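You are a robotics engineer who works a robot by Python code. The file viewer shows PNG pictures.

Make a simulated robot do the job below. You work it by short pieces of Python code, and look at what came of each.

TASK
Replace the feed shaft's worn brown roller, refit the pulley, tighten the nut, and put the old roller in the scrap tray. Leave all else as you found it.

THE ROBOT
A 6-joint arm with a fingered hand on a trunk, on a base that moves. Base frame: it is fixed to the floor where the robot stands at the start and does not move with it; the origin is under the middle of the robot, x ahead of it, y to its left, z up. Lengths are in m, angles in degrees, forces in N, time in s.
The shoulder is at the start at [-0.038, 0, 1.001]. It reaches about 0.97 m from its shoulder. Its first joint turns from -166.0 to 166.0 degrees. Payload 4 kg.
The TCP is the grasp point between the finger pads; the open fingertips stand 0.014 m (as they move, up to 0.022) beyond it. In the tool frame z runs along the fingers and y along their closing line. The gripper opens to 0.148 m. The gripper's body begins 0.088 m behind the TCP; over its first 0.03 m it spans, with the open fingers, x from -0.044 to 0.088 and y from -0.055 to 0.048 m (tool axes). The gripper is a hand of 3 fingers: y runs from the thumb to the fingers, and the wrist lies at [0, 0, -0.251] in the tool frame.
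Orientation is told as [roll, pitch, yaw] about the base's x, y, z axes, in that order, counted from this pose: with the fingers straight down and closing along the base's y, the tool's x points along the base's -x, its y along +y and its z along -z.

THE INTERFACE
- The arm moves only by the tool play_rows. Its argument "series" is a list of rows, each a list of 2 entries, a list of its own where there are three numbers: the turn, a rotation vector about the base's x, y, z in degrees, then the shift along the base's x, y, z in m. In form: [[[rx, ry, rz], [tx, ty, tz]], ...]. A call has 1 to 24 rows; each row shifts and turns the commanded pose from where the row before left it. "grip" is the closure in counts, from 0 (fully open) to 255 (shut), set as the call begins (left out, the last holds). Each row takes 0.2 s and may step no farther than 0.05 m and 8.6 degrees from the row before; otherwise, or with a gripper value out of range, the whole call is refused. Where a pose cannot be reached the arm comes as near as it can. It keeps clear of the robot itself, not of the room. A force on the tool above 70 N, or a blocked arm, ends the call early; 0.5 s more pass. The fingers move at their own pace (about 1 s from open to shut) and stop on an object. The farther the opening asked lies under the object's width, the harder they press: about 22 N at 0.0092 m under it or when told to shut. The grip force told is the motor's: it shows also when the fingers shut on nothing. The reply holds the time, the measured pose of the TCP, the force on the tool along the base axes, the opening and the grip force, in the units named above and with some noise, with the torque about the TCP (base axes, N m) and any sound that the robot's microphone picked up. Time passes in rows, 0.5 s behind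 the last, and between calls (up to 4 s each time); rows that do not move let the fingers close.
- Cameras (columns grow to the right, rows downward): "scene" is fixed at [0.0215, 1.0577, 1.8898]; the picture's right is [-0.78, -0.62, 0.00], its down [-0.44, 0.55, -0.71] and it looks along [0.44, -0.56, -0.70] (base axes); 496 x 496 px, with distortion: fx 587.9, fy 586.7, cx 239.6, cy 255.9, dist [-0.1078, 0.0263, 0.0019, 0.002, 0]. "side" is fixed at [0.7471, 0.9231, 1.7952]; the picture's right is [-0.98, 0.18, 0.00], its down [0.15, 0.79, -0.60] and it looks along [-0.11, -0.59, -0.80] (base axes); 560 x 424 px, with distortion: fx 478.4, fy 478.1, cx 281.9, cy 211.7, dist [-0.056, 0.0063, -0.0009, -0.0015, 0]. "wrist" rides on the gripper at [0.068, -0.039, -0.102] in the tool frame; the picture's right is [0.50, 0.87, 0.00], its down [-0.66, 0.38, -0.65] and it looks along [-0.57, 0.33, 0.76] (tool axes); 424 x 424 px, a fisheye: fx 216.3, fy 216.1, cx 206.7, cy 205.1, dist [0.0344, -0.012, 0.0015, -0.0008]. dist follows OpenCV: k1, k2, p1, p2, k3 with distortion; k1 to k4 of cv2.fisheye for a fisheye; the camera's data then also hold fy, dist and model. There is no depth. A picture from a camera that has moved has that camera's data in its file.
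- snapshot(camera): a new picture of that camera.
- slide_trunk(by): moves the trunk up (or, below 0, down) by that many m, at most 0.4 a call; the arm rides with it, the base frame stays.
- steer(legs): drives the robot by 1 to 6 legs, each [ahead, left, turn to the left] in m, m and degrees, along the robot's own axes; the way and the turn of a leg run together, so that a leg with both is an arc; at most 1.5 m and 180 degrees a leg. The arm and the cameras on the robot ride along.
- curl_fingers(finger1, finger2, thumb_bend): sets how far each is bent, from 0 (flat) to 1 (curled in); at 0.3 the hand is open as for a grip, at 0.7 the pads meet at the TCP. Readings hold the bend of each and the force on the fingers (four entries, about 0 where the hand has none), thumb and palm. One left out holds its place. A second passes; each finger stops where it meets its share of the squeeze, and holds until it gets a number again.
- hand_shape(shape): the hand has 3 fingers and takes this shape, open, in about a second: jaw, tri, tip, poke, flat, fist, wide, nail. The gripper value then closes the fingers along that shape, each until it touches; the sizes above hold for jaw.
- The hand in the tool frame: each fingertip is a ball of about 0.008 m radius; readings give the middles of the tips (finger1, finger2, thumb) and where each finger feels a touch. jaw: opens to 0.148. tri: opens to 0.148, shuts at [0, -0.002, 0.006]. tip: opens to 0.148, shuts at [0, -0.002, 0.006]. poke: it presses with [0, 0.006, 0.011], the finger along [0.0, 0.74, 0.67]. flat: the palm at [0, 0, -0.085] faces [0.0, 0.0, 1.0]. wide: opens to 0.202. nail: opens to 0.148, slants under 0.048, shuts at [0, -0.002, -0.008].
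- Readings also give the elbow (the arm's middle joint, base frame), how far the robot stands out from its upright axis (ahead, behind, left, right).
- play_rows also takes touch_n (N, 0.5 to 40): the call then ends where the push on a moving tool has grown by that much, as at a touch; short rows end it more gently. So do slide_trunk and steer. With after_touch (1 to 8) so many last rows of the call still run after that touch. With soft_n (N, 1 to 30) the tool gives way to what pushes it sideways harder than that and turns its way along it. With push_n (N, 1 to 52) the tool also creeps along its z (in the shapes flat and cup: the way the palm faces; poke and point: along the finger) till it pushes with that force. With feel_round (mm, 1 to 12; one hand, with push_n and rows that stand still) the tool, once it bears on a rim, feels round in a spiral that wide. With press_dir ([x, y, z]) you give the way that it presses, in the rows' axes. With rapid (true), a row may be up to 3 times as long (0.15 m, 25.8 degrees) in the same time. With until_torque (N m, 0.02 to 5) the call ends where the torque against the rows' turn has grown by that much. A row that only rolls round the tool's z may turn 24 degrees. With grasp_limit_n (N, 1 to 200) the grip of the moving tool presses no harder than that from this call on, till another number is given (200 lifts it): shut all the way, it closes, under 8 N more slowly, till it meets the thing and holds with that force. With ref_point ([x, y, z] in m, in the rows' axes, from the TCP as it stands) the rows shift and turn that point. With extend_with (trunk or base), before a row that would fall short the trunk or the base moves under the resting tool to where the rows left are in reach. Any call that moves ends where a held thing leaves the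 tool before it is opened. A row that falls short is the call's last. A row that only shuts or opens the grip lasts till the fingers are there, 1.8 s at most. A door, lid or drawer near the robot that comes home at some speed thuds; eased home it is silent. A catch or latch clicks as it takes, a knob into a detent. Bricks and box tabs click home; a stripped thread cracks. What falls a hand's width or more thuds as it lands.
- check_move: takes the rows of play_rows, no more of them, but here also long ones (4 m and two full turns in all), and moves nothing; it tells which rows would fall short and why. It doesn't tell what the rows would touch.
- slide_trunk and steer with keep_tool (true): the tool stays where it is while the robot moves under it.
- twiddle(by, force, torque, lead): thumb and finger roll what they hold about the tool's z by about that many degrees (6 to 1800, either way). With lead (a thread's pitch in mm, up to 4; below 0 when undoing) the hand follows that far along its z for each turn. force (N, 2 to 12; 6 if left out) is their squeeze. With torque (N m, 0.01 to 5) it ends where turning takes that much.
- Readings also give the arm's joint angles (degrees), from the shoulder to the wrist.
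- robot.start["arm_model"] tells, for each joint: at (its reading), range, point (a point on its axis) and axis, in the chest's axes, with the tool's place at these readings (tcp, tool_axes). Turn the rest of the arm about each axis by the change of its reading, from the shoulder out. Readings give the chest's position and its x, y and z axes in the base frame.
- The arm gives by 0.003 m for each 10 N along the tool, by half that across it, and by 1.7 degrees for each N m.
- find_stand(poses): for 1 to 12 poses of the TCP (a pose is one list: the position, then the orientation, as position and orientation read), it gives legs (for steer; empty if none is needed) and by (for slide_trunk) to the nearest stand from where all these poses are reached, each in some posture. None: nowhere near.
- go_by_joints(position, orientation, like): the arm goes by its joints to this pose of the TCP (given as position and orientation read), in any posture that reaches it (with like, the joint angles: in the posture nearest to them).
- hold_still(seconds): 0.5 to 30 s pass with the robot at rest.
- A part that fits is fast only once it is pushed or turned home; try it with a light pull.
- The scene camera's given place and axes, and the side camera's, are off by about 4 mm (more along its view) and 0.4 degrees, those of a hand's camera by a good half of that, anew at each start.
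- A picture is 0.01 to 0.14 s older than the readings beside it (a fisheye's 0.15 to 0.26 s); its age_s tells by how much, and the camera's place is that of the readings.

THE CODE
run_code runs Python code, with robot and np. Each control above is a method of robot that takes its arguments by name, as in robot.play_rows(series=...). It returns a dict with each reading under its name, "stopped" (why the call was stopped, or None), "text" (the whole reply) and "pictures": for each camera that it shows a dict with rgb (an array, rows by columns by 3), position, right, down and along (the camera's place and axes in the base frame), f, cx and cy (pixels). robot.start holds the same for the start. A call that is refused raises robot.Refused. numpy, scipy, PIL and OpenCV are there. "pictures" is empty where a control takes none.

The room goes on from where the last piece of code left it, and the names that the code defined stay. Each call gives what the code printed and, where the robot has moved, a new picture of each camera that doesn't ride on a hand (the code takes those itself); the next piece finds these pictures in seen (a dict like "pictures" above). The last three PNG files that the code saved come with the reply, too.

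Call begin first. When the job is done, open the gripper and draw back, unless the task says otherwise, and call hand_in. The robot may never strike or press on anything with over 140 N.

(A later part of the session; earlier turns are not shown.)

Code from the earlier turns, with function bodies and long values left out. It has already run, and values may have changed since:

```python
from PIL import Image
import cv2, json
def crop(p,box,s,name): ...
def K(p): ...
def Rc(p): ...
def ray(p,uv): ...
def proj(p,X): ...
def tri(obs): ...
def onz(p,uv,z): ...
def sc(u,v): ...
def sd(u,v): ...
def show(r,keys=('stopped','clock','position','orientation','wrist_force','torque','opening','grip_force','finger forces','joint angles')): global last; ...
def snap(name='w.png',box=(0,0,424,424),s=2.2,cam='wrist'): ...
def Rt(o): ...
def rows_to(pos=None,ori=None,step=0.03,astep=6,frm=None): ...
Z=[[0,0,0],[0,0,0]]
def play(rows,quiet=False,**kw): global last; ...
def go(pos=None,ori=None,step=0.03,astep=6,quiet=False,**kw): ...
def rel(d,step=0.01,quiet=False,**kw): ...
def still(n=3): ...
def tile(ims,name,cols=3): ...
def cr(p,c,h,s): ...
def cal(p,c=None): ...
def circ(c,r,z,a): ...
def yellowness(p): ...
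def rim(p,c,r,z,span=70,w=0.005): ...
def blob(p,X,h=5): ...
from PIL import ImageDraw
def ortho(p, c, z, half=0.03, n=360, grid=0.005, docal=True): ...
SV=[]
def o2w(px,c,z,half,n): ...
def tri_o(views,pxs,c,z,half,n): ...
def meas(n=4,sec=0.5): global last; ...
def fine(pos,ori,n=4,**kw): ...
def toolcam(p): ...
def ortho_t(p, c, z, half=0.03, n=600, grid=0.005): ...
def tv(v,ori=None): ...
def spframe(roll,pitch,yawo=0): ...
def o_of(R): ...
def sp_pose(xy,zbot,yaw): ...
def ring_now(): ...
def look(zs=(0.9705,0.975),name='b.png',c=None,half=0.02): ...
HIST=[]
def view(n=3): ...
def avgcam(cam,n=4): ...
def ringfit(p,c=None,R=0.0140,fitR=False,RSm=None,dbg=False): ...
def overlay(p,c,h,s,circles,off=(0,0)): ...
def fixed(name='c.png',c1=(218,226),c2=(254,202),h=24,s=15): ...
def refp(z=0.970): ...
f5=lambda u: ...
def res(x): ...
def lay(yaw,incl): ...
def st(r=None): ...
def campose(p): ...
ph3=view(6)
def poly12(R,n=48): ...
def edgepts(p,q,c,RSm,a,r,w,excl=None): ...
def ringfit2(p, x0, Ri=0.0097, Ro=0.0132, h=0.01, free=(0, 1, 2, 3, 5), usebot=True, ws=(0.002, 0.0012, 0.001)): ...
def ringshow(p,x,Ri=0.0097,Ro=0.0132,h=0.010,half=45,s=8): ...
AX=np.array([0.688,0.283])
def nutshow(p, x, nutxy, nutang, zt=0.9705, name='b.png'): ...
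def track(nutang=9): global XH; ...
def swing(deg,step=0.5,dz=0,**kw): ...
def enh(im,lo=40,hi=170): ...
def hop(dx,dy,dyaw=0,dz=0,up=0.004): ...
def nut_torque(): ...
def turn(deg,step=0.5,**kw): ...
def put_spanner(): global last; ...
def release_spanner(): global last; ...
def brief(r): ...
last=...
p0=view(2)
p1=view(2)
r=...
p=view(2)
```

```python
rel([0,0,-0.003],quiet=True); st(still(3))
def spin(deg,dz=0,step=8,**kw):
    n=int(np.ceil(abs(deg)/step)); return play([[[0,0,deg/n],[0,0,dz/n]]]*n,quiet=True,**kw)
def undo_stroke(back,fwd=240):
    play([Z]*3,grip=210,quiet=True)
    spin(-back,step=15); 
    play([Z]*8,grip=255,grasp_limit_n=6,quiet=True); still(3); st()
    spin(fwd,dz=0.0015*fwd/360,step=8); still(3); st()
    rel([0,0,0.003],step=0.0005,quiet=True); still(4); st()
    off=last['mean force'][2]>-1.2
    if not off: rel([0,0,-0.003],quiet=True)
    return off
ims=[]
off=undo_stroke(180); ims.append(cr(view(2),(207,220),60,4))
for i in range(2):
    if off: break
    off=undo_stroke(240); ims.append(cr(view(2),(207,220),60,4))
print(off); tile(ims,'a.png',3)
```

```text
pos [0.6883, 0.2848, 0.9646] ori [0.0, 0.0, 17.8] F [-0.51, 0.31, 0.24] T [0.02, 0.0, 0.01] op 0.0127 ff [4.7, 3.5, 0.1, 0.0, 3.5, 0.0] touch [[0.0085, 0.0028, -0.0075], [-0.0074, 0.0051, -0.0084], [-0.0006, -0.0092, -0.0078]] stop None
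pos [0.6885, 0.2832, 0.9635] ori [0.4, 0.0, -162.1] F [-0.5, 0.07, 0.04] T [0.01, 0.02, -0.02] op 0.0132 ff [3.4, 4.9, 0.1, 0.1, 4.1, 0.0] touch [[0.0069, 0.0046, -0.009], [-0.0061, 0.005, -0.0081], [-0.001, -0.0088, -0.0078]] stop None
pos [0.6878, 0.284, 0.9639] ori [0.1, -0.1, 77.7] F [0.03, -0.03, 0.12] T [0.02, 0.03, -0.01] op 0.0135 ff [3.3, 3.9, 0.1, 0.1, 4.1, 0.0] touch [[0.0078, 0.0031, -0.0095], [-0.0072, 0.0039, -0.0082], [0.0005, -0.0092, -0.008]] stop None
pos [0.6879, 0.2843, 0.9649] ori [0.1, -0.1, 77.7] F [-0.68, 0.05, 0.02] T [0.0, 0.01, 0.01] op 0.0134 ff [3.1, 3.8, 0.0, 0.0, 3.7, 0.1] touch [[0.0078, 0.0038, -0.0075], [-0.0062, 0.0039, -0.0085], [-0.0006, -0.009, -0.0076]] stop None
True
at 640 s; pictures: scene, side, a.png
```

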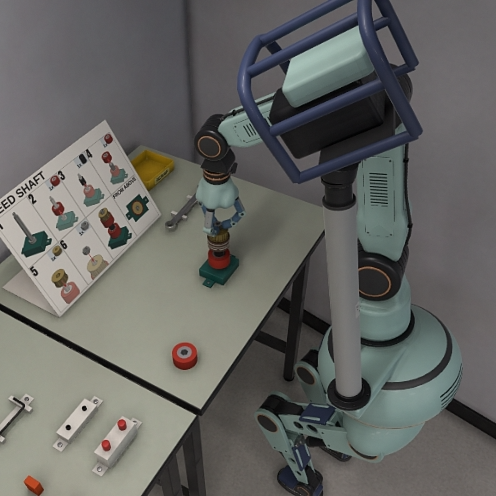

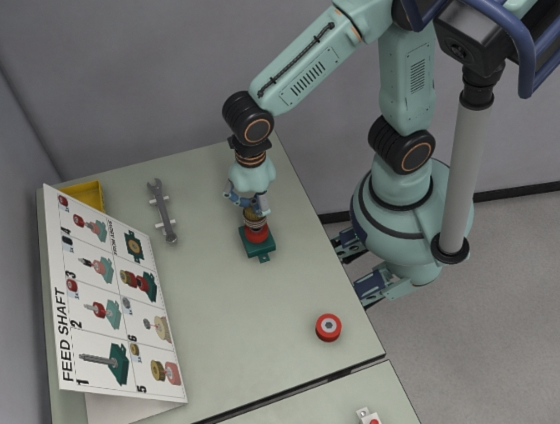

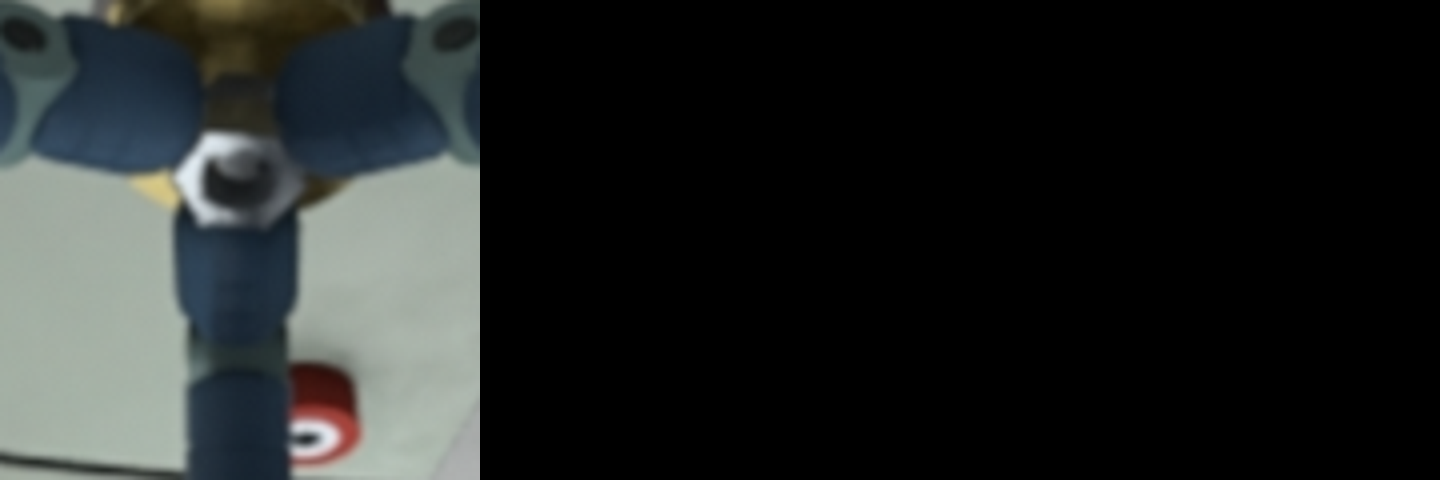

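```python
ims=[]
for i in range(3):
    r=rel([0,0,0.003],step=0.0005,touch_n=2.5,quiet=True); s_=r['stopped']; still(4); st(); ims.append(cr(view(2),(207,220),60,4))
    if s_ or last['mean force'][2]<-2: break
tile(ims,'a.png',3)
```

```text
pos [0.6885, 0.2847, 0.9693] ori [0.1, -0.1, 77.7] F [0.09, -0.17, 0.03] T [0.0, -0.01, -0.02] op 0.0134 ff [3.2, 3.7, 0.1, 0.1, 4.0, 0.1] touch [[0.0086, 0.0026, -0.0079], [-0.0071, 0.0044, -0.0082], [0.0006, -0.0087, -0.0085]] stop None
pos [0.6877, 0.2828, 0.9728] ori [0.1, -0.1, 77.7] F [-0.12, -0.13, -0.2] T [0.04, -0.03, 0.03] op 0.0134 ff [3.1, 3.6, 0.1, 0.1, 3.9, 0.1] touch [[0.0076, 0.0025, -0.0074], [-0.007, 0.0035, -0.0084], [0.0003, -0.0086, -0.008]] stop None
pos [0.688, 0.2848, 0.974] ori [0.1, -0.1, 77.7] F [-0.39, 0.03, 0.1] T [-0.03, 0.02, 0.0] op 0.0134 ff [3.2, 3.7, 0.0, 0.0, 3.9, 0.1] touch [[0.0076, 0.0027, -0.0079], [-0.007, 0.0028, -0.008], [0.0007, -0.0088, -0.008]] stop None
at 647 s; pictures: scene, side, a.png
```

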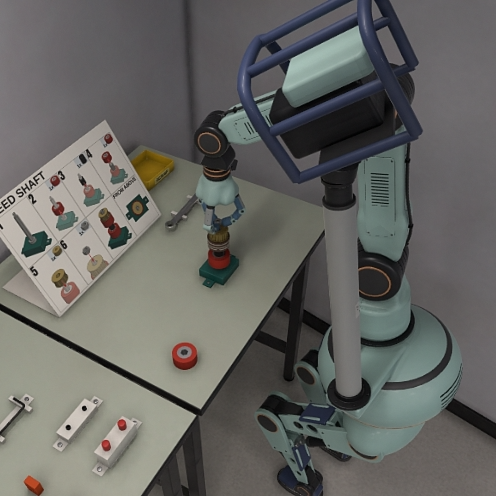

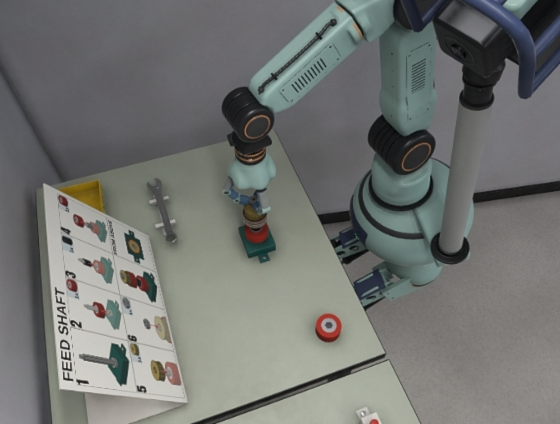

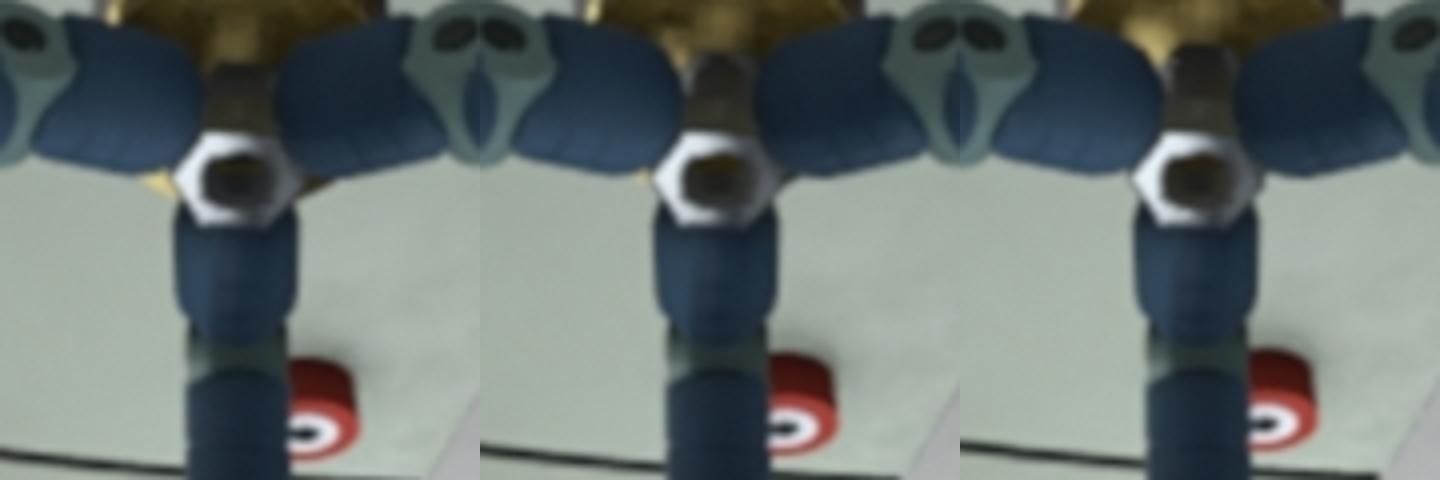

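```python
pn=view(3); ortho_t(pn,[0,0],-0.012,0.02,480,0.002).save('c.png')
rel([0,0,0.03],step=0.01,quiet=True)
NUT=np.array([0.78,0.10])
go([0.74,0.17,1.0],[0,0,18],step=0.02,astep=8,quiet=True)
go([*NUT,0.86],[0,0,0],step=0.02,quiet=True)
go([*NUT,0.83],[0,0,0],step=0.01,quiet=True); st(still(3))
r=rel([0,0,-0.014],step=0.001,touch_n=2.5,quiet=True); st(still(3))
p0=view(2)
r=play([Z]*5,grip=222,quiet=True); st()
r=play([Z]*4,grip=205,quiet=True); st()
rel([0,0,0.02],step=0.004,quiet=True); still(2)
p=view(2)
tile([cr(p0,(207,220),60,6),ortho(p,NUT,0.829,0.03,720,0.005)],'a.png',2)
```

```text
pos [0.7798, 0.0981, 0.8294] ori [0.2, -0.2, 0.2] F [0.11, 0.12, -0.32] T [-0.01, 0.01, 0.0] op 0.0133 ff [3.5, 3.8, 0.1, 0.1, 4.2, 0.0] touch [[0.0074, 0.004, -0.0081], [-0.008, 0.0042, -0.008], [0.0007, -0.009, -0.0084]] stop None
{'stopped': "stopped in row 11: the force on the tool changed by as much as was asked; the commanded pose now lies on the row's line, as far along as the tool got", 'clock': 656.5, 'position': [0.7788, 0.1001, 0.8204], 'orientation': [0.1, -0.2, 0.2], 'wrist_force': [-0.7, -0.7, 0.3], 'torque': [-0.01, -0.04, 0.02], 'opening': 0.0139, 'grip_force': 4.4, 'finger forces': [3.6, 4.7, 0.1, 0.1, 3.8, 0.0], 'joint angles': [11.8, 17.3, 0.0, 111.9, 4.0, 39.7, -104.9]}
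pos [0.7788, 0.1001, 0.8204] ori [0.2, -0.2, 0.2] F [-0.08, 0.09, 0.05] T [0.01, 0.04, -0.02] op 0.0136 ff [3.5, 4.6, 0.0, 0.0, 4.3, 0.1] touch [[0.0069, 0.0051, -0.0092], [-0.0081, 0.0043, -0.0075], [-0.0001, -0.0087, -0.0081]] stop None
pos [0.7788, 0.1001, 0.8204] ori [0.2, -0.2, 0.2] F [-0.08, -0.12, 0.17] T [-0.01, -0.05, 0.01] op 0.0178 ff [0.1, 0.2, 0.0, 0.1, 0.1, 0.0] touch None stop None
pos [0.7788, 0.1001, 0.8204] ori [0.2, -0.2, 0.2] F [-0.03, -0.18, 0.12] T [0.02, 0.0, 0.0] op 0.0278 ff [0.0, 0.1, 0.0, 0.1, 0.0, 0.0] touch None stop None
at 662 s; pictures: scene, side, c.png, a.png
```

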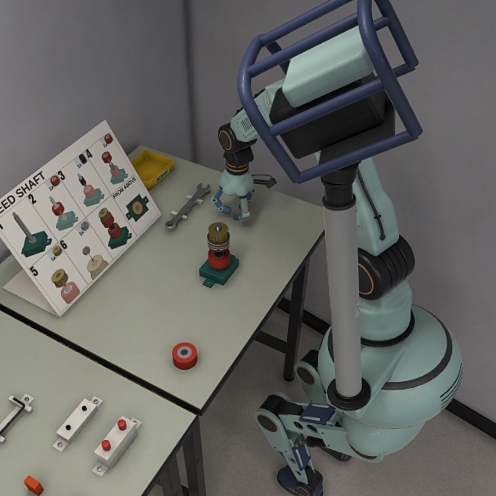

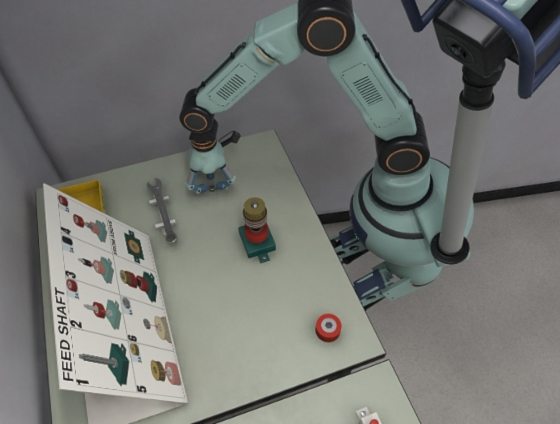

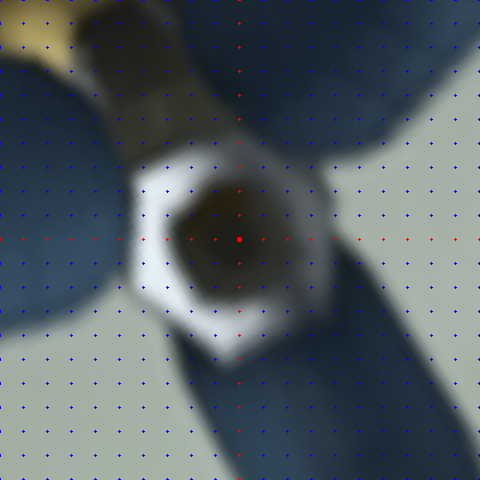

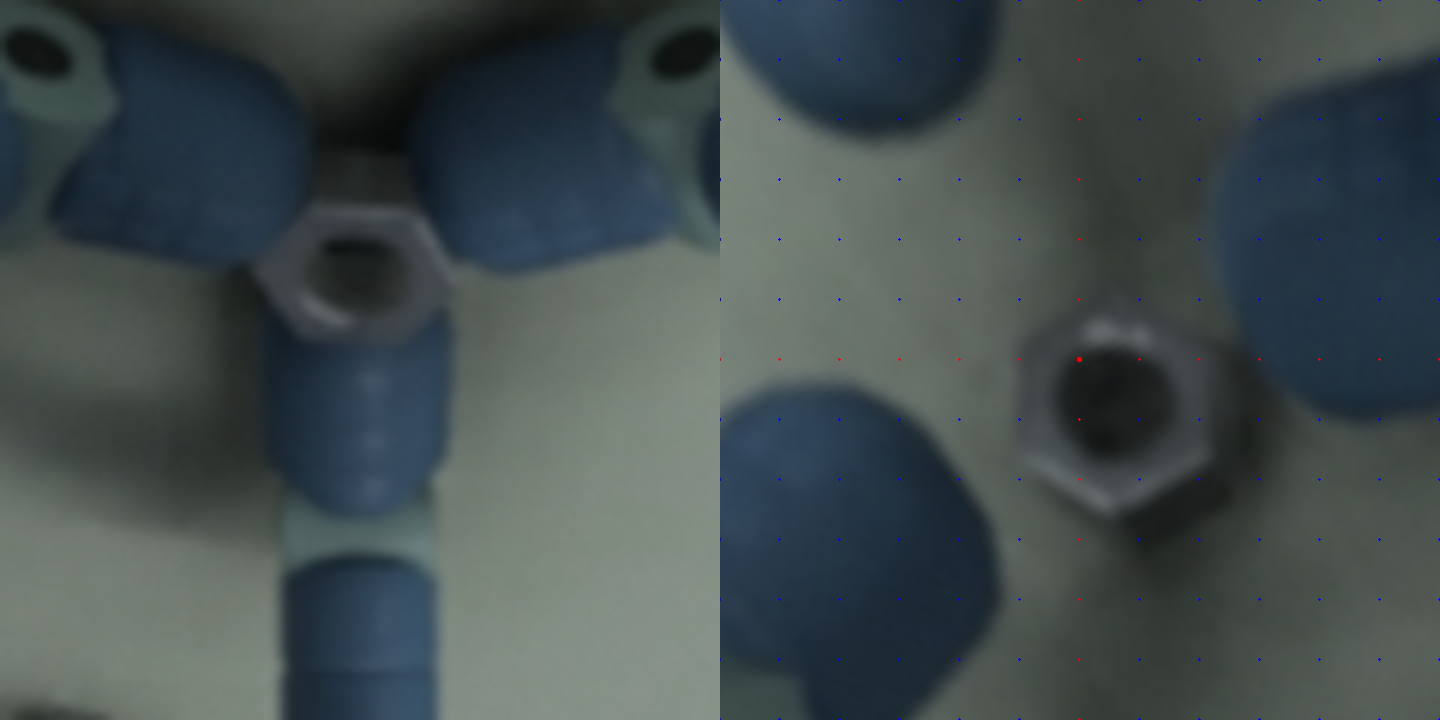

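```python
go([0.77,0.12,1.03],[0,0,0],quiet=True)
last=robot.hand_shape(shape='jaw')
go([0.755,0.322,1.01],[0,0,0],quiet=True); still(2); pt1=view(4)
go([0.69,0.283,1.0],[0,0,0],quiet=True); still(2); pt2=view(4)
go([0.69,0.283,1.03],[0,0,-60],quiet=True)
go([0.69,0.283,1.03],[0,0,-150],quiet=True)
go([0.79,0.283,1.03],[0,0,-150],quiet=True)
r=go([0.79,0.283,0.93],[0,0,-150],step=0.02,touch_n=5,quiet=True); still(2); ps1=view(4)
tile([ortho(pt1,AX,0.9635,0.03,720,0.005),ortho(pt2,AX,0.9635,0.03,720,0.005)],'a.png',2)
def elev(p,c,z0=0.815,z1=0.985,halfw=0.045,s=5000):
    q=cal(p); d=np.array(c)-q['position'][:2]; d/=np.linalg.norm(d); e=np.array([d[1],-d[0]])
    return d,e
q=cal(ps1); d=AX-q['position'][:2]; d/=np.linalg.norm(d); e=np.array([d[1],-d[0]])
def side_ortho(p,c,rad,z0,z1,half=0.04,ppm=5000):
    q=cal(p); d=np.array(c)-q['position'][:2]; d/=np.linalg.norm(d); e=np.array([d[1],-d[0]])
    nz=int((z1-z0)*ppm); nw=int(2*half*ppm); zz,ww=np.meshgrid(z1-(np.arange(nz)+.5)/ppm,(np.arange(nw)+.5)/ppm-half,indexing='ij')
    X=np.concatenate([np.array(c)-d*rad+ww.reshape(-1,1)*e,zz.reshape(-1,1)],1); uv=proj(q,X).astype(np.float32).reshape(nz,nw,2)
    im=Image.fromarray(cv2.remap(p['rgb'],uv[...,0],uv[...,1],cv2.INTER_CUBIC)); dr=ImageDraw.Draw(im)
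    for z in np.arange(np.ceil(z0*100)/100,z1,0.01):
        y=(z1-z)*ppm; dr.line([0,y,30,y],fill=(255,0,0)); dr.text((32,y-5),'%.2f'%z,fill=(255,0,0)); dr.line([nw/2-4,y,nw/2+4,y],fill=(0,255,255))
    return im
tile([side_ortho(ps1,AX,0.025,0.815,0.995),side_ortho(ps1,AX,0.0225,0.815,0.995),Image.fromarray(ps1['rgb']).resize((400,400))],'b.png',3)
```

```text
at 681 s; pictures: scene, side, a.png, b.png
```

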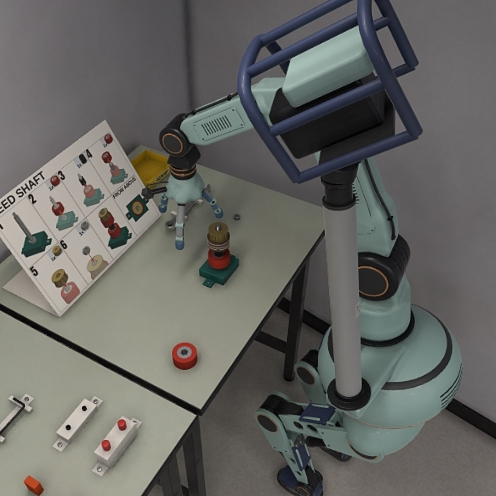

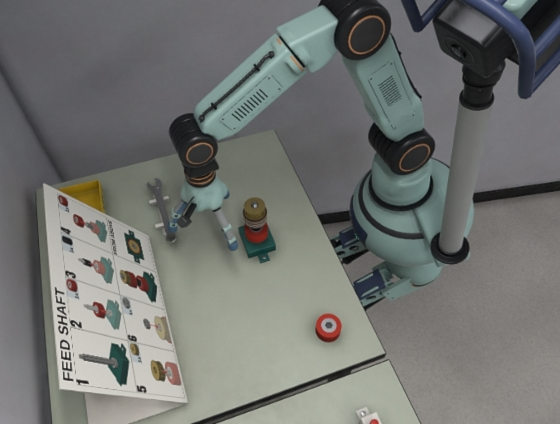

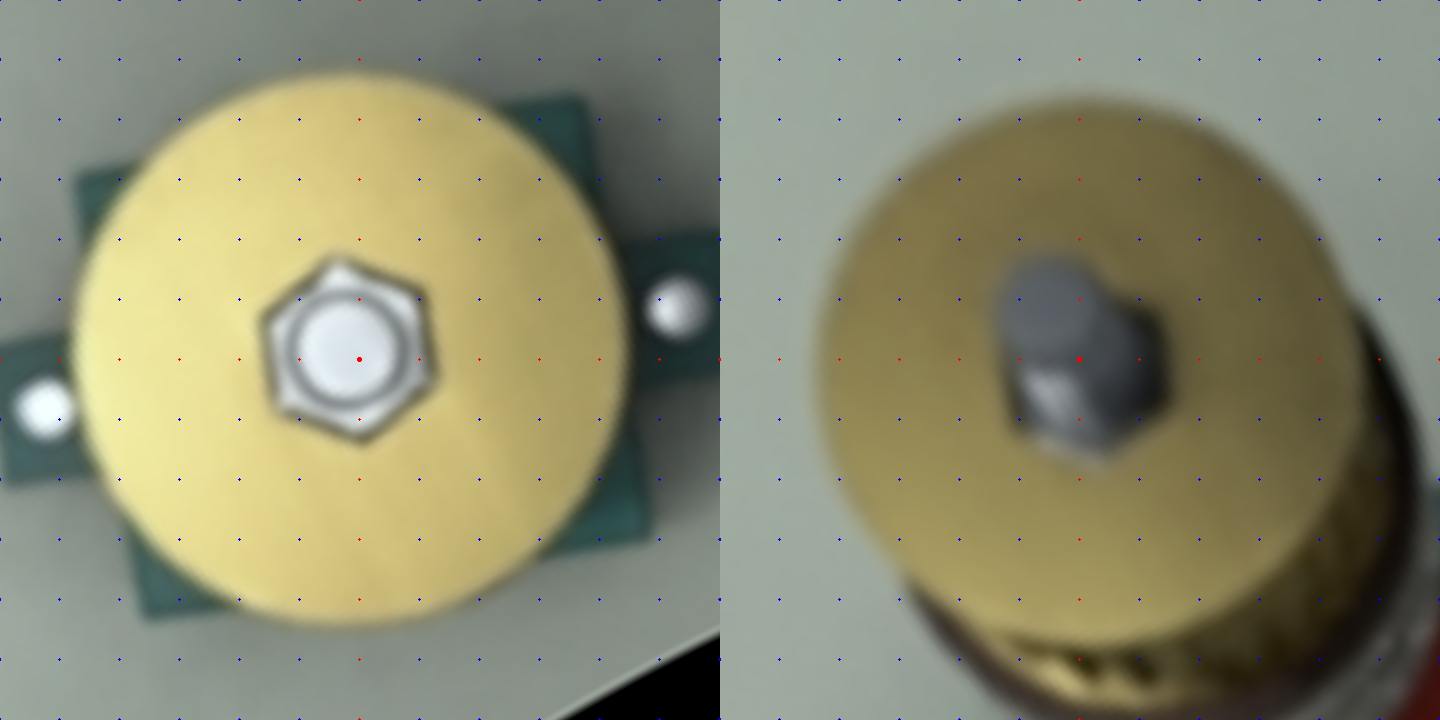

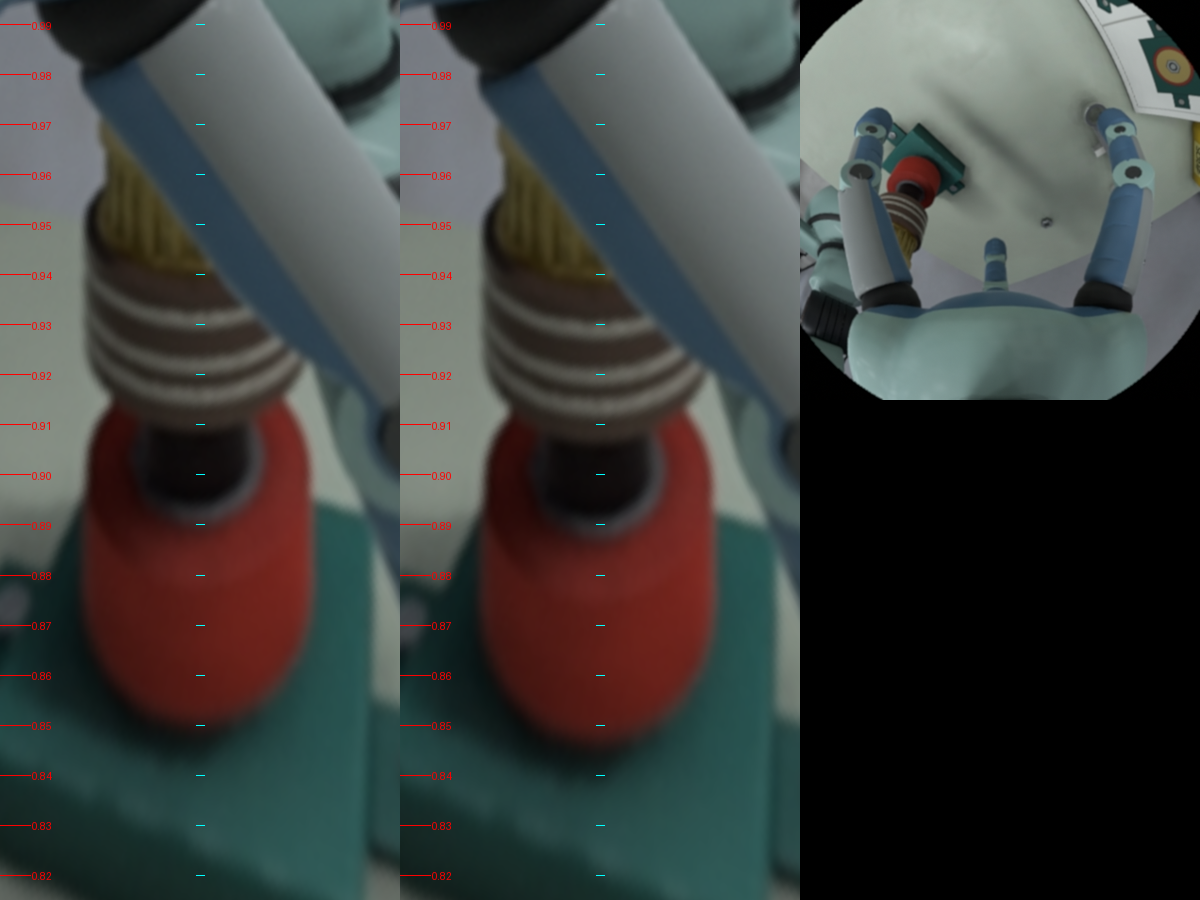

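```python
AX=np.array([0.6882,0.2833])
go([0.79,0.283,1.03],[0,0,-150],quiet=True)
go([0.72,0.283,1.03],[0,0,-60],quiet=True)
last=robot.hand_shape(shape='tri')
go([*AX,1.0],[0,0,-22],grip=135,grasp_limit_n=10,quiet=True)
go([*AX,0.9595],[0,0,-22],step=0.005,touch_n=3,quiet=True); st(still(3)); print(last['fingertips'])
p0=view(2); print(campose(p0))
r=play([Z]*8,grip=255,grasp_limit_n=10,quiet=True); st(still(5)); print(last['fingertips'])
p=view(3); print(campose(p))
tile([ortho_t(p0,[0,0],-0.004,0.04,720,0.005),ortho_t(p,[0,0],-0.004,0.04,720,0.005)],'a.png',2)
```

```text
pos [0.6884, 0.2831, 0.9606] ori [-0.1, 0.0, -22.2] F [0.16, 0.12, 0.18] T [0.02, 0.02, 0.0] op 0.0703 ff [0.0, 0.1, 0.0, 0.0, 0.0, 0.0] touch None stop None
[[0.0358, 0.0211, 0.0064], [-0.0365, 0.0204, 0.0054], [0.0001, -0.0433, 0.0047]]
(array([0.6873, 0.2817, 0.96  ]), array([  0.0424,  -0.0292, -22.0486]))
pos [0.6887, 0.2834, 0.9603] ori [-0.1, -0.1, -22.2] F [0.9, 1.02, -0.02] T [0.01, 0.0, 0.0] op 0.0429 ff [9.0, 8.8, 0.0, 0.0, 6.8, 0.0] touch [[0.0212, 0.011, 0.0064], [-0.0191, 0.0117, 0.005], [-0.0002, -0.0232, 0.0054]] stop None
[[0.026, 0.0137, 0.0059], [-0.024, 0.0141, 0.0046], [0.0005, -0.0277, 0.0053]]
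(array([0.6877, 0.282 , 0.9596]), array([  0.0589,  -0.0326, -22.066 ]))
at 696 s; pictures: scene, side, a.png
```

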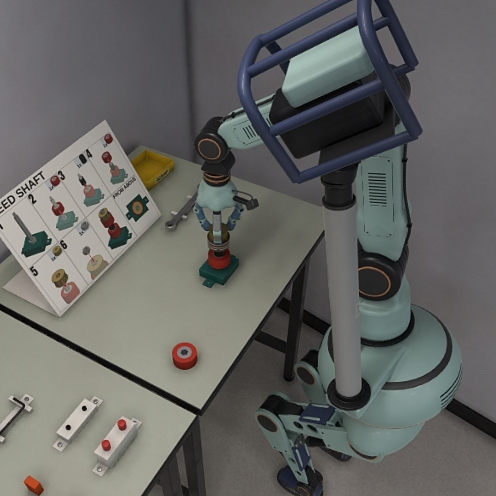

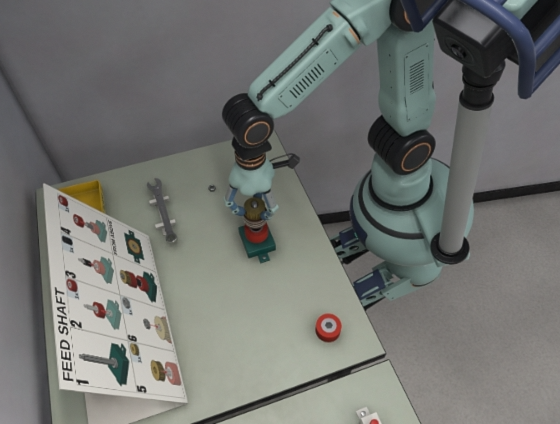

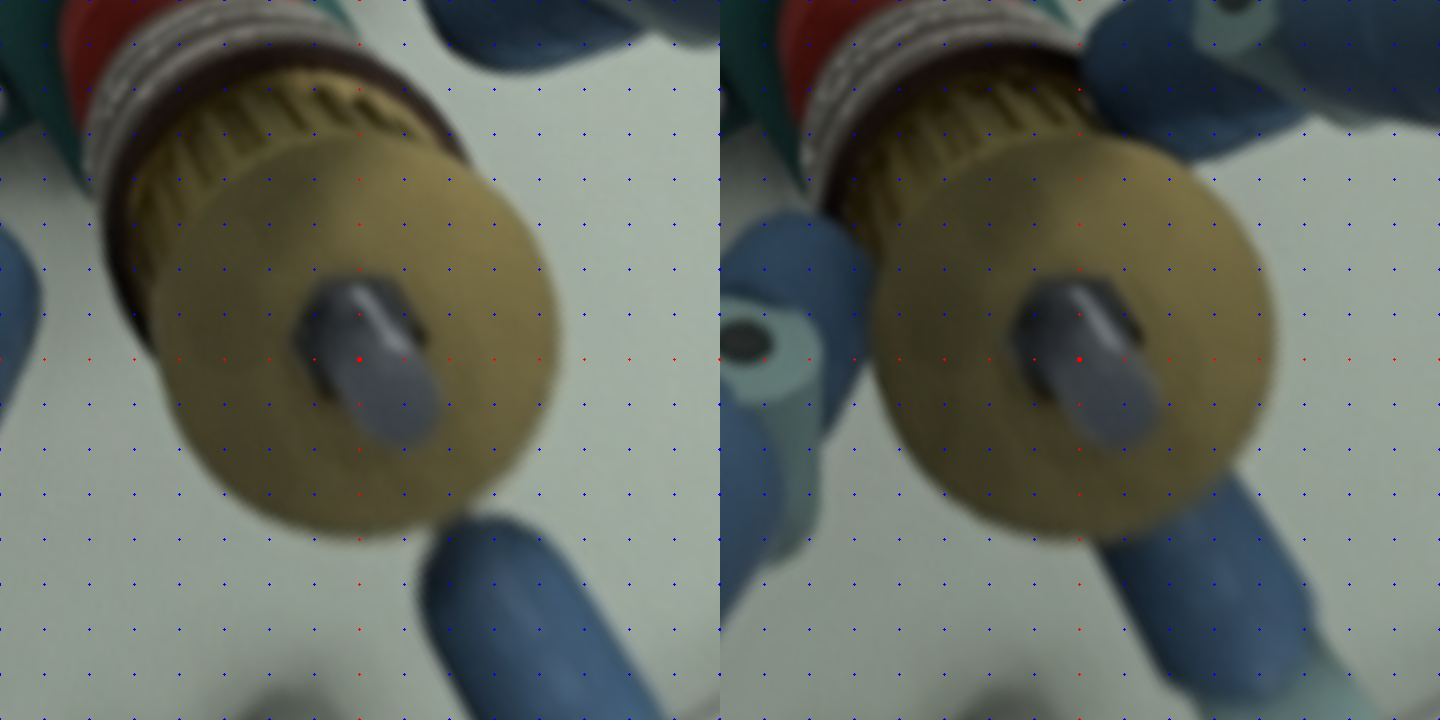

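```python
def draw_up(total,step=0.004):
    done=0
    while done<total-1e-6:
        F=np.array(last.get('mean force',[0,0,0])); d=np.clip(F[:2]*0.0003,-0.0007,0.0007)
        r=play([[[0,0,0],[d[0]/4,d[1]/4,step/4]]]*4,touch_n=8,quiet=True); s_=r['stopped']; still(4); done+=step
        print(last['position'],last['mean force'],last['torque'],last['finger forces'],s_)
        if s_ or last['mean force'][2]<-10: break
draw_up(0.04)
pp=view(3); print(campose(pp))
tile([ortho_t(pp,[0,0],-0.0025,0.04,720,0.005),cr(pp,(207,180),90,4)],'a.png',2)
```

```text
[0.6885, 0.2834, 0.9623] [-0.09, -0.27, -0.74] [0.0, 0.02, -0.02] [8.9, 9.0, 0.0, 0.0, 8.0, 0.1] None
[0.6885, 0.2834, 0.9678] [-0.14, -0.07, -0.86] [0.01, 0.02, 0.01] [8.9, 9.1, 0.0, 0.0, 8.0, 0.1] None
[0.6894, 0.2831, 0.9717] [0.0, 0.02, -0.67] [-0.01, 0.02, -0.01] [9.6, 9.0, 0.0, 0.1, 7.9, 0.1] None
[0.6883, 0.2841, 0.9757] [0.39, -0.01, -0.87] [0.01, 0.0, -0.03] [8.7, 8.6, 0.0, 0.1, 8.2, 0.0] None
[0.6893, 0.2832, 0.9792] [-0.1, 0.11, -0.86] [-0.01, -0.02, -0.01] [8.9, 9.0, 0.0, 0.0, 8.1, 0.0] None
[0.6889, 0.2833, 0.9837] [0.15, -0.1, -0.69] [0.02, -0.01, 0.01] [9.7, 9.4, 0.1, 0.0, 7.8, 0.1] None
[0.6896, 0.2827, 0.9869] [0.15, -0.33, -0.75] [0.01, -0.01, 0.03] [8.7, 8.9, 0.0, 0.0, 7.0, 0.1] None
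[0.6891, 0.2839, 0.9925] [0.26, 0.0, -0.73] [0.01, -0.02, 0.03] [9.4, 8.8, 0.1, 0.0, 7.5, 0.0] None
[0.6898, 0.2847, 0.9968] [-0.1, -0.37, -1.02] [0.0, 0.0, 0.01] [9.3, 8.8, 0.1, 0.1, 7.4, 0.0] None
[0.6891, 0.284, 0.9991] [0.13, 0.04, -0.9] [0.0, 0.02, 0.03] [9.8, 9.3, 0.0, 0.0, 8.4, 0.0] None
(array([0.6896, 0.2833, 0.9998]), array([  0.0423,  -0.0883, -22.0879]))
at 717 s; pictures: scene, side, a.png
```

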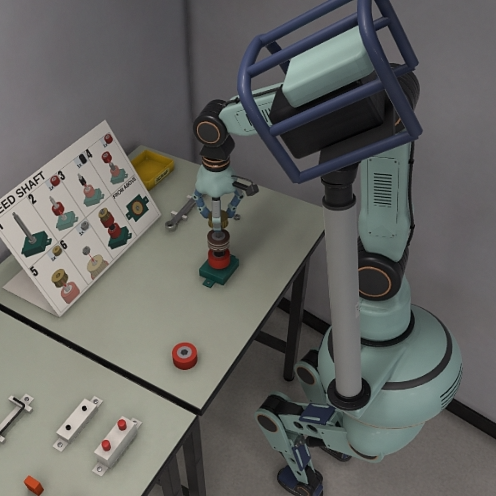

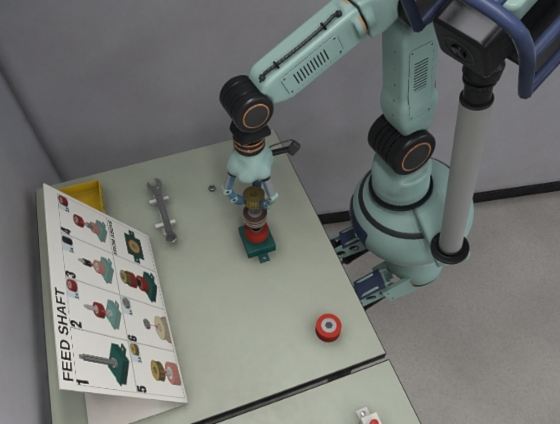

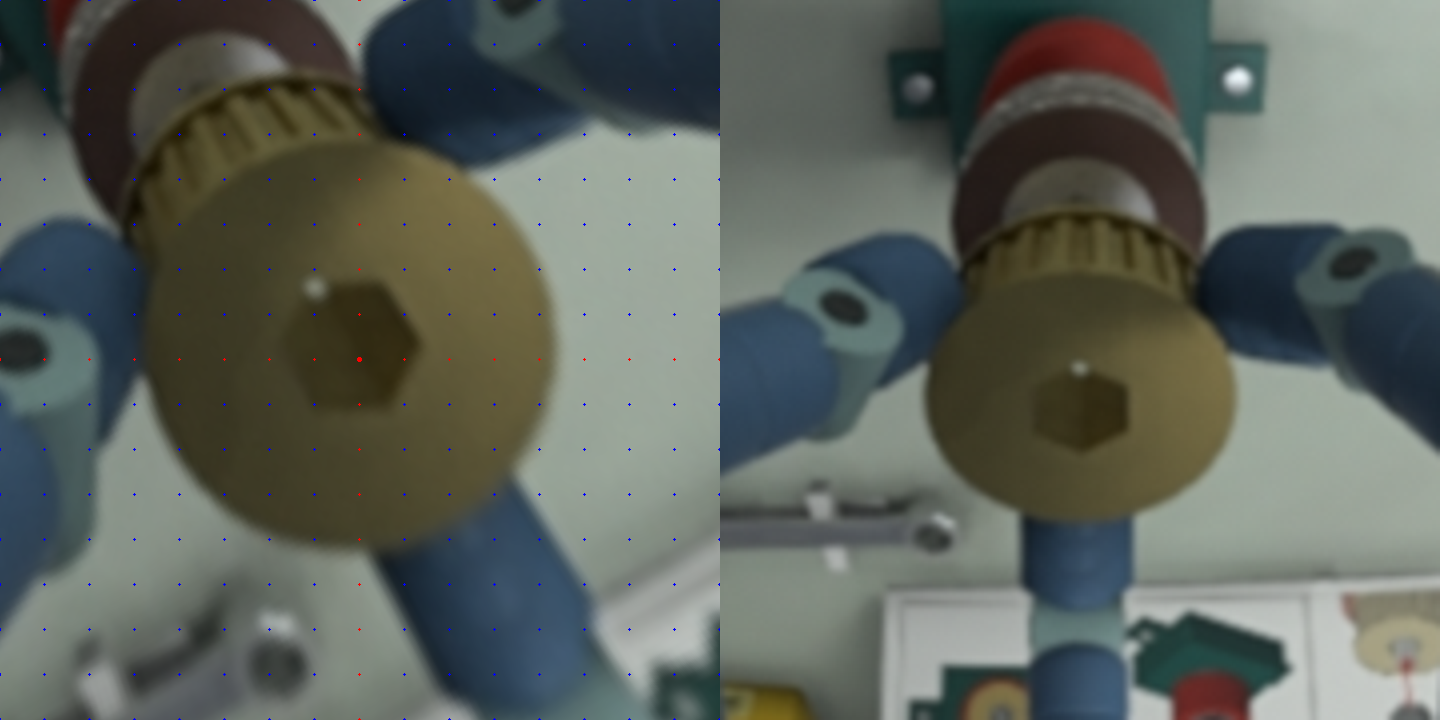

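```python
rel([0,0,0.02],quiet=True)
PUL=np.array([0.665,0.10])
go([*PUL,1.02],[0,0,-22],step=0.02,quiet=True)
go([*PUL,0.852],[0,0,-22],step=0.02,quiet=True); st(still(3))
r=rel([0,0,-0.018],step=0.001,touch_n=2.5,quiet=True); st(still(3))
PULZ=last['position'][2]; p0=view(2); print(campose(p0))
r=play([Z]*5,grip=150,quiet=True); st()
rel([0,0,0.05],step=0.01,quiet=True); still(2)
p=view(2)
tile([ortho(p,PUL,0.843,0.04,720,0.005)],'a.png',1)
```

```text
pos [0.6664, 0.0992, 0.8522] ori [-0.4, 0.0, -22.1] F [-0.15, -0.25, -0.74] T [-0.01, 0.02, 0.0] op 0.0432 ff [9.1, 9.0, 0.0, 0.0, 8.9, 0.1] touch [[0.0207, 0.0103, 0.0053], [-0.0186, 0.0098, 0.0061], [0.0008, -0.0242, 0.0049]] stop None
{'stopped': "stopped in row 16: the force on the tool changed by as much as was asked; the commanded pose now lies on the row's line, as far along as the tool got", 'clock': 726.5, 'position': [0.6644, 0.1002, 0.8397], 'orientation': [-0.4, 0.0, -22.1], 'wrist_force': [-0.3, -0.4, 0.7], 'torque': [-0.01, -0.01, -0.07], 'opening': 0.0431, 'grip_force': 10.2, 'finger forces': [9.2, 9.1, 0.1, 0.1, 9.0, 0.0], 'joint angles': [15.5, 3.0, 0.0, 132.1, 4.7, 34.1, -87.1]}
pos [0.6639, 0.0999, 0.8398] ori [-0.4, 0.0, -22.1] F [0.13, 0.15, 0.27] T [-0.02, 0.01, 0.04] op 0.0429 ff [9.1, 9.3, 0.1, 0.0, 8.4, 0.0] touch [[0.0211, 0.0097, 0.0059], [-0.0186, 0.0098, 0.0046], [0.0005, -0.0238, 0.0054]] stop None
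(array([0.6647, 0.1002, 0.838 ]), array([ -0.3431,   0.0002, -22.0301]))
pos [0.664, 0.0999, 0.8398] ori [-0.4, 0.0, -22.1] F [-0.01, 0.22, 0.08] T [-0.01, 0.0, -0.04] op 0.0607 ff [0.0, 0.1, 0.0, 0.1, 0.0, 0.1] touch None stop None
at 731 s; pictures: scene, side, a.png
```

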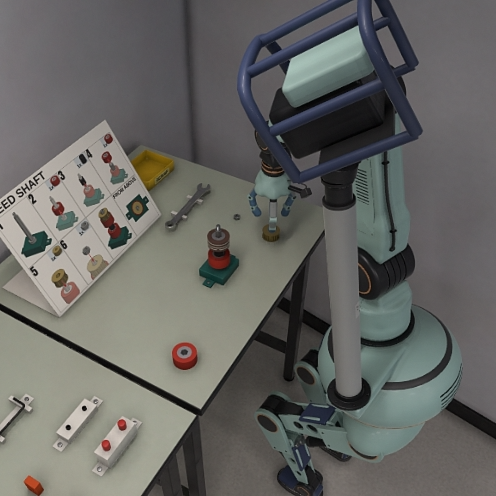

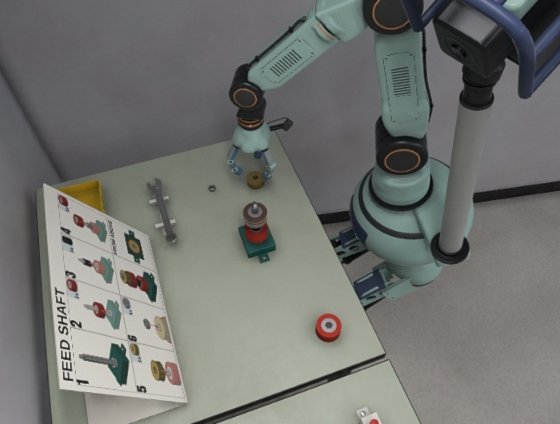

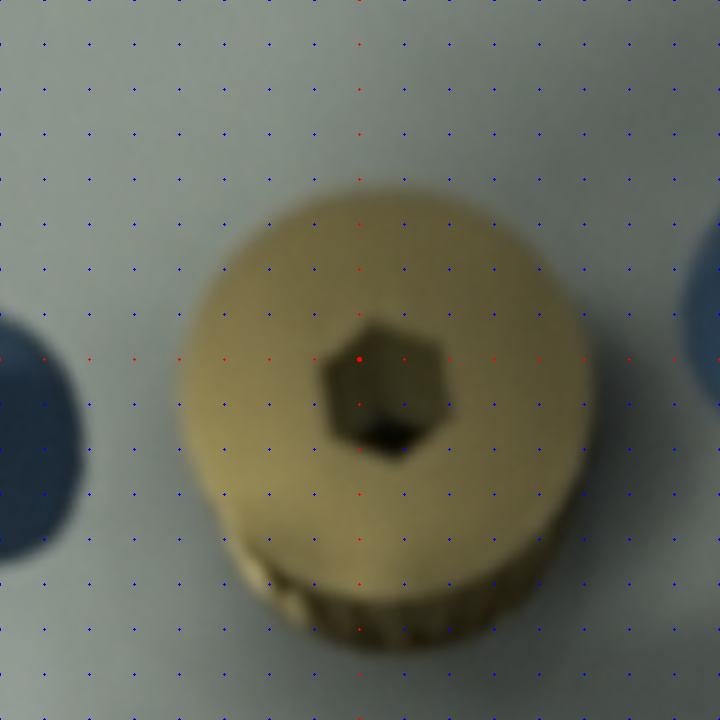

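```python
go([0.665,0.12,1.02],[0,0,-22],quiet=True,grip=130)
go([0.6888,0.2835,1.02],[0,0,-22],quiet=True)
go([0.6888,0.2835,0.99],[0,0,-22],quiet=True); still(2); pa=view(3)
go([0.6888,0.2835,0.936],[0,0,-22],step=0.005,touch_n=3,quiet=True); st(still(3))
r=play([Z]*8,grip=255,grasp_limit_n=10,quiet=True); st(still(5)); print(last['fingertips'])
pr0=view(3); print(campose(pr0))
draw_up(0.07,0.005)
pr1=view(3); print(campose(pr1))
tile([ortho_t(pr0,[0,0],-0.006,0.04,720,0.005),ortho_t(pr1,[0,0],-0.006,0.04,720,0.005)],'a.png',2)
tile([ortho(SV[i],[1.10,0.11],0.862,0.12,480,0.01) for i in (0,1,2,3)]+[ortho(HIST[15],[1.10,0.11],0.862,0.12,480,0.01),ortho(ph3,[1.10,0.11],0.862,0.12,480,0.01)],'b.png',3)
```

```text
pos [0.6898, 0.2837, 0.9359] ori [0.0, 0.2, -22.1] F [-0.2, 0.45, 0.1] T [-0.01, -0.01, 0.01] op 0.0719 ff [0.0, 0.1, 0.0, 0.0, 0.0, 0.0] touch None stop None
pos [0.6899, 0.2835, 0.9356] ori [0.0, 0.2, -22.1] F [0.41, -0.34, 0.16] T [0.0, -0.01, -0.01] op 0.0488 ff [9.6, 8.0, 0.0, 0.1, 10.3, 0.1] touch [[0.0248, 0.013, 0.0059], [-0.0212, 0.0136, 0.0059], [0.0004, -0.0274, 0.0061]] stop None
[[0.0289, 0.0159, 0.0055], [-0.0256, 0.016, 0.0053], [0.0006, -0.0331, 0.006]]
(array([0.6894, 0.2838, 0.9353]), array([  0.0482,   0.1043, -22.1363]))
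[0.6893, 0.2836, 0.9388] [0.02, -0.03, -0.96] [0.01, -0.03, -0.03] [9.7, 8.3, 0.0, 0.0, 10.8, 0.0] None
[0.6895, 0.2838, 0.9448] [0.09, -0.04, -1.15] [0.0, 0.04, 0.0] [9.8, 8.1, 0.0, 0.0, 10.8, 0.0] None
[0.6908, 0.2837, 0.95] [-0.03, 0.28, -0.75] [0.0, -0.03, 0.0] [9.7, 8.0, 0.0, 0.0, 10.8, 0.1] None
[0.6898, 0.2848, 0.9552] [-0.11, 0.2, -0.86] [0.0, 0.0, -0.01] [9.8, 7.7, 0.0, 0.0, 10.4, 0.0] None
[0.6896, 0.2832, 0.9604] [-0.28, 0.21, -0.76] [-0.02, 0.01, 0.03] [9.8, 6.4, 0.0, 0.0, 9.8, 0.0] None
[0.6902, 0.2845, 0.964] [-0.09, -0.02, -0.77] [0.01, 0.02, -0.02] [9.9, 6.4, 0.1, 0.0, 9.8, 0.0] None
[0.69, 0.2848, 0.9695] [-0.06, 0.22, -0.78] [0.02, 0.02, -0.01] [9.9, 6.5, 0.1, 0.1, 9.7, 0.1] None
[0.6889, 0.2855, 0.9741] [-0.04, -0.29, -1.07] [0.02, -0.02, -0.02] [10.2, 6.8, 0.0, 0.1, 10.0, 0.1] None
[0.6894, 0.2841, 0.9782] [0.22, -0.29, -0.96] [0.02, 0.01, 0.0] [9.9, 6.9, 0.1, 0.0, 10.0, 0.1] None
[0.6896, 0.2838, 0.9831] [-0.02, -0.02, -0.96] [0.02, 0.05, -0.01] [9.7, 7.0, 0.0, 0.0, 9.9, 0.1] None
[0.6894, 0.2836, 0.9881] [-0.08, -0.23, -0.97] [-0.05, 0.01, -0.01] [9.4, 8.0, 0.1, 0.1, 9.9, 0.0] None
[0.6893, 0.2846, 0.9921] [0.19, -0.09, -1.04] [-0.02, 0.0, 0.0] [9.7, 7.2, 0.0, 0.1, 9.7, 0.0] None
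[0.6883, 0.2848, 0.9973] [-0.29, -0.06, -0.57] [-0.01, -0.02, -0.01] [9.8, 7.7, 0.0, 0.0, 10.2, 0.0] None
[0.6904, 0.2853, 1.0029] [0.31, 0.14, -1.18] [0.02, 0.0, -0.02] [10.1, 7.6, 0.1, 0.0, 10.0, 0.0] None
(array([0.6899, 0.2851, 1.0029]), array([ -0.0934,   0.1832, -22.0626]))
at 772 s; pictures: scene, side, a.png, b.png
```

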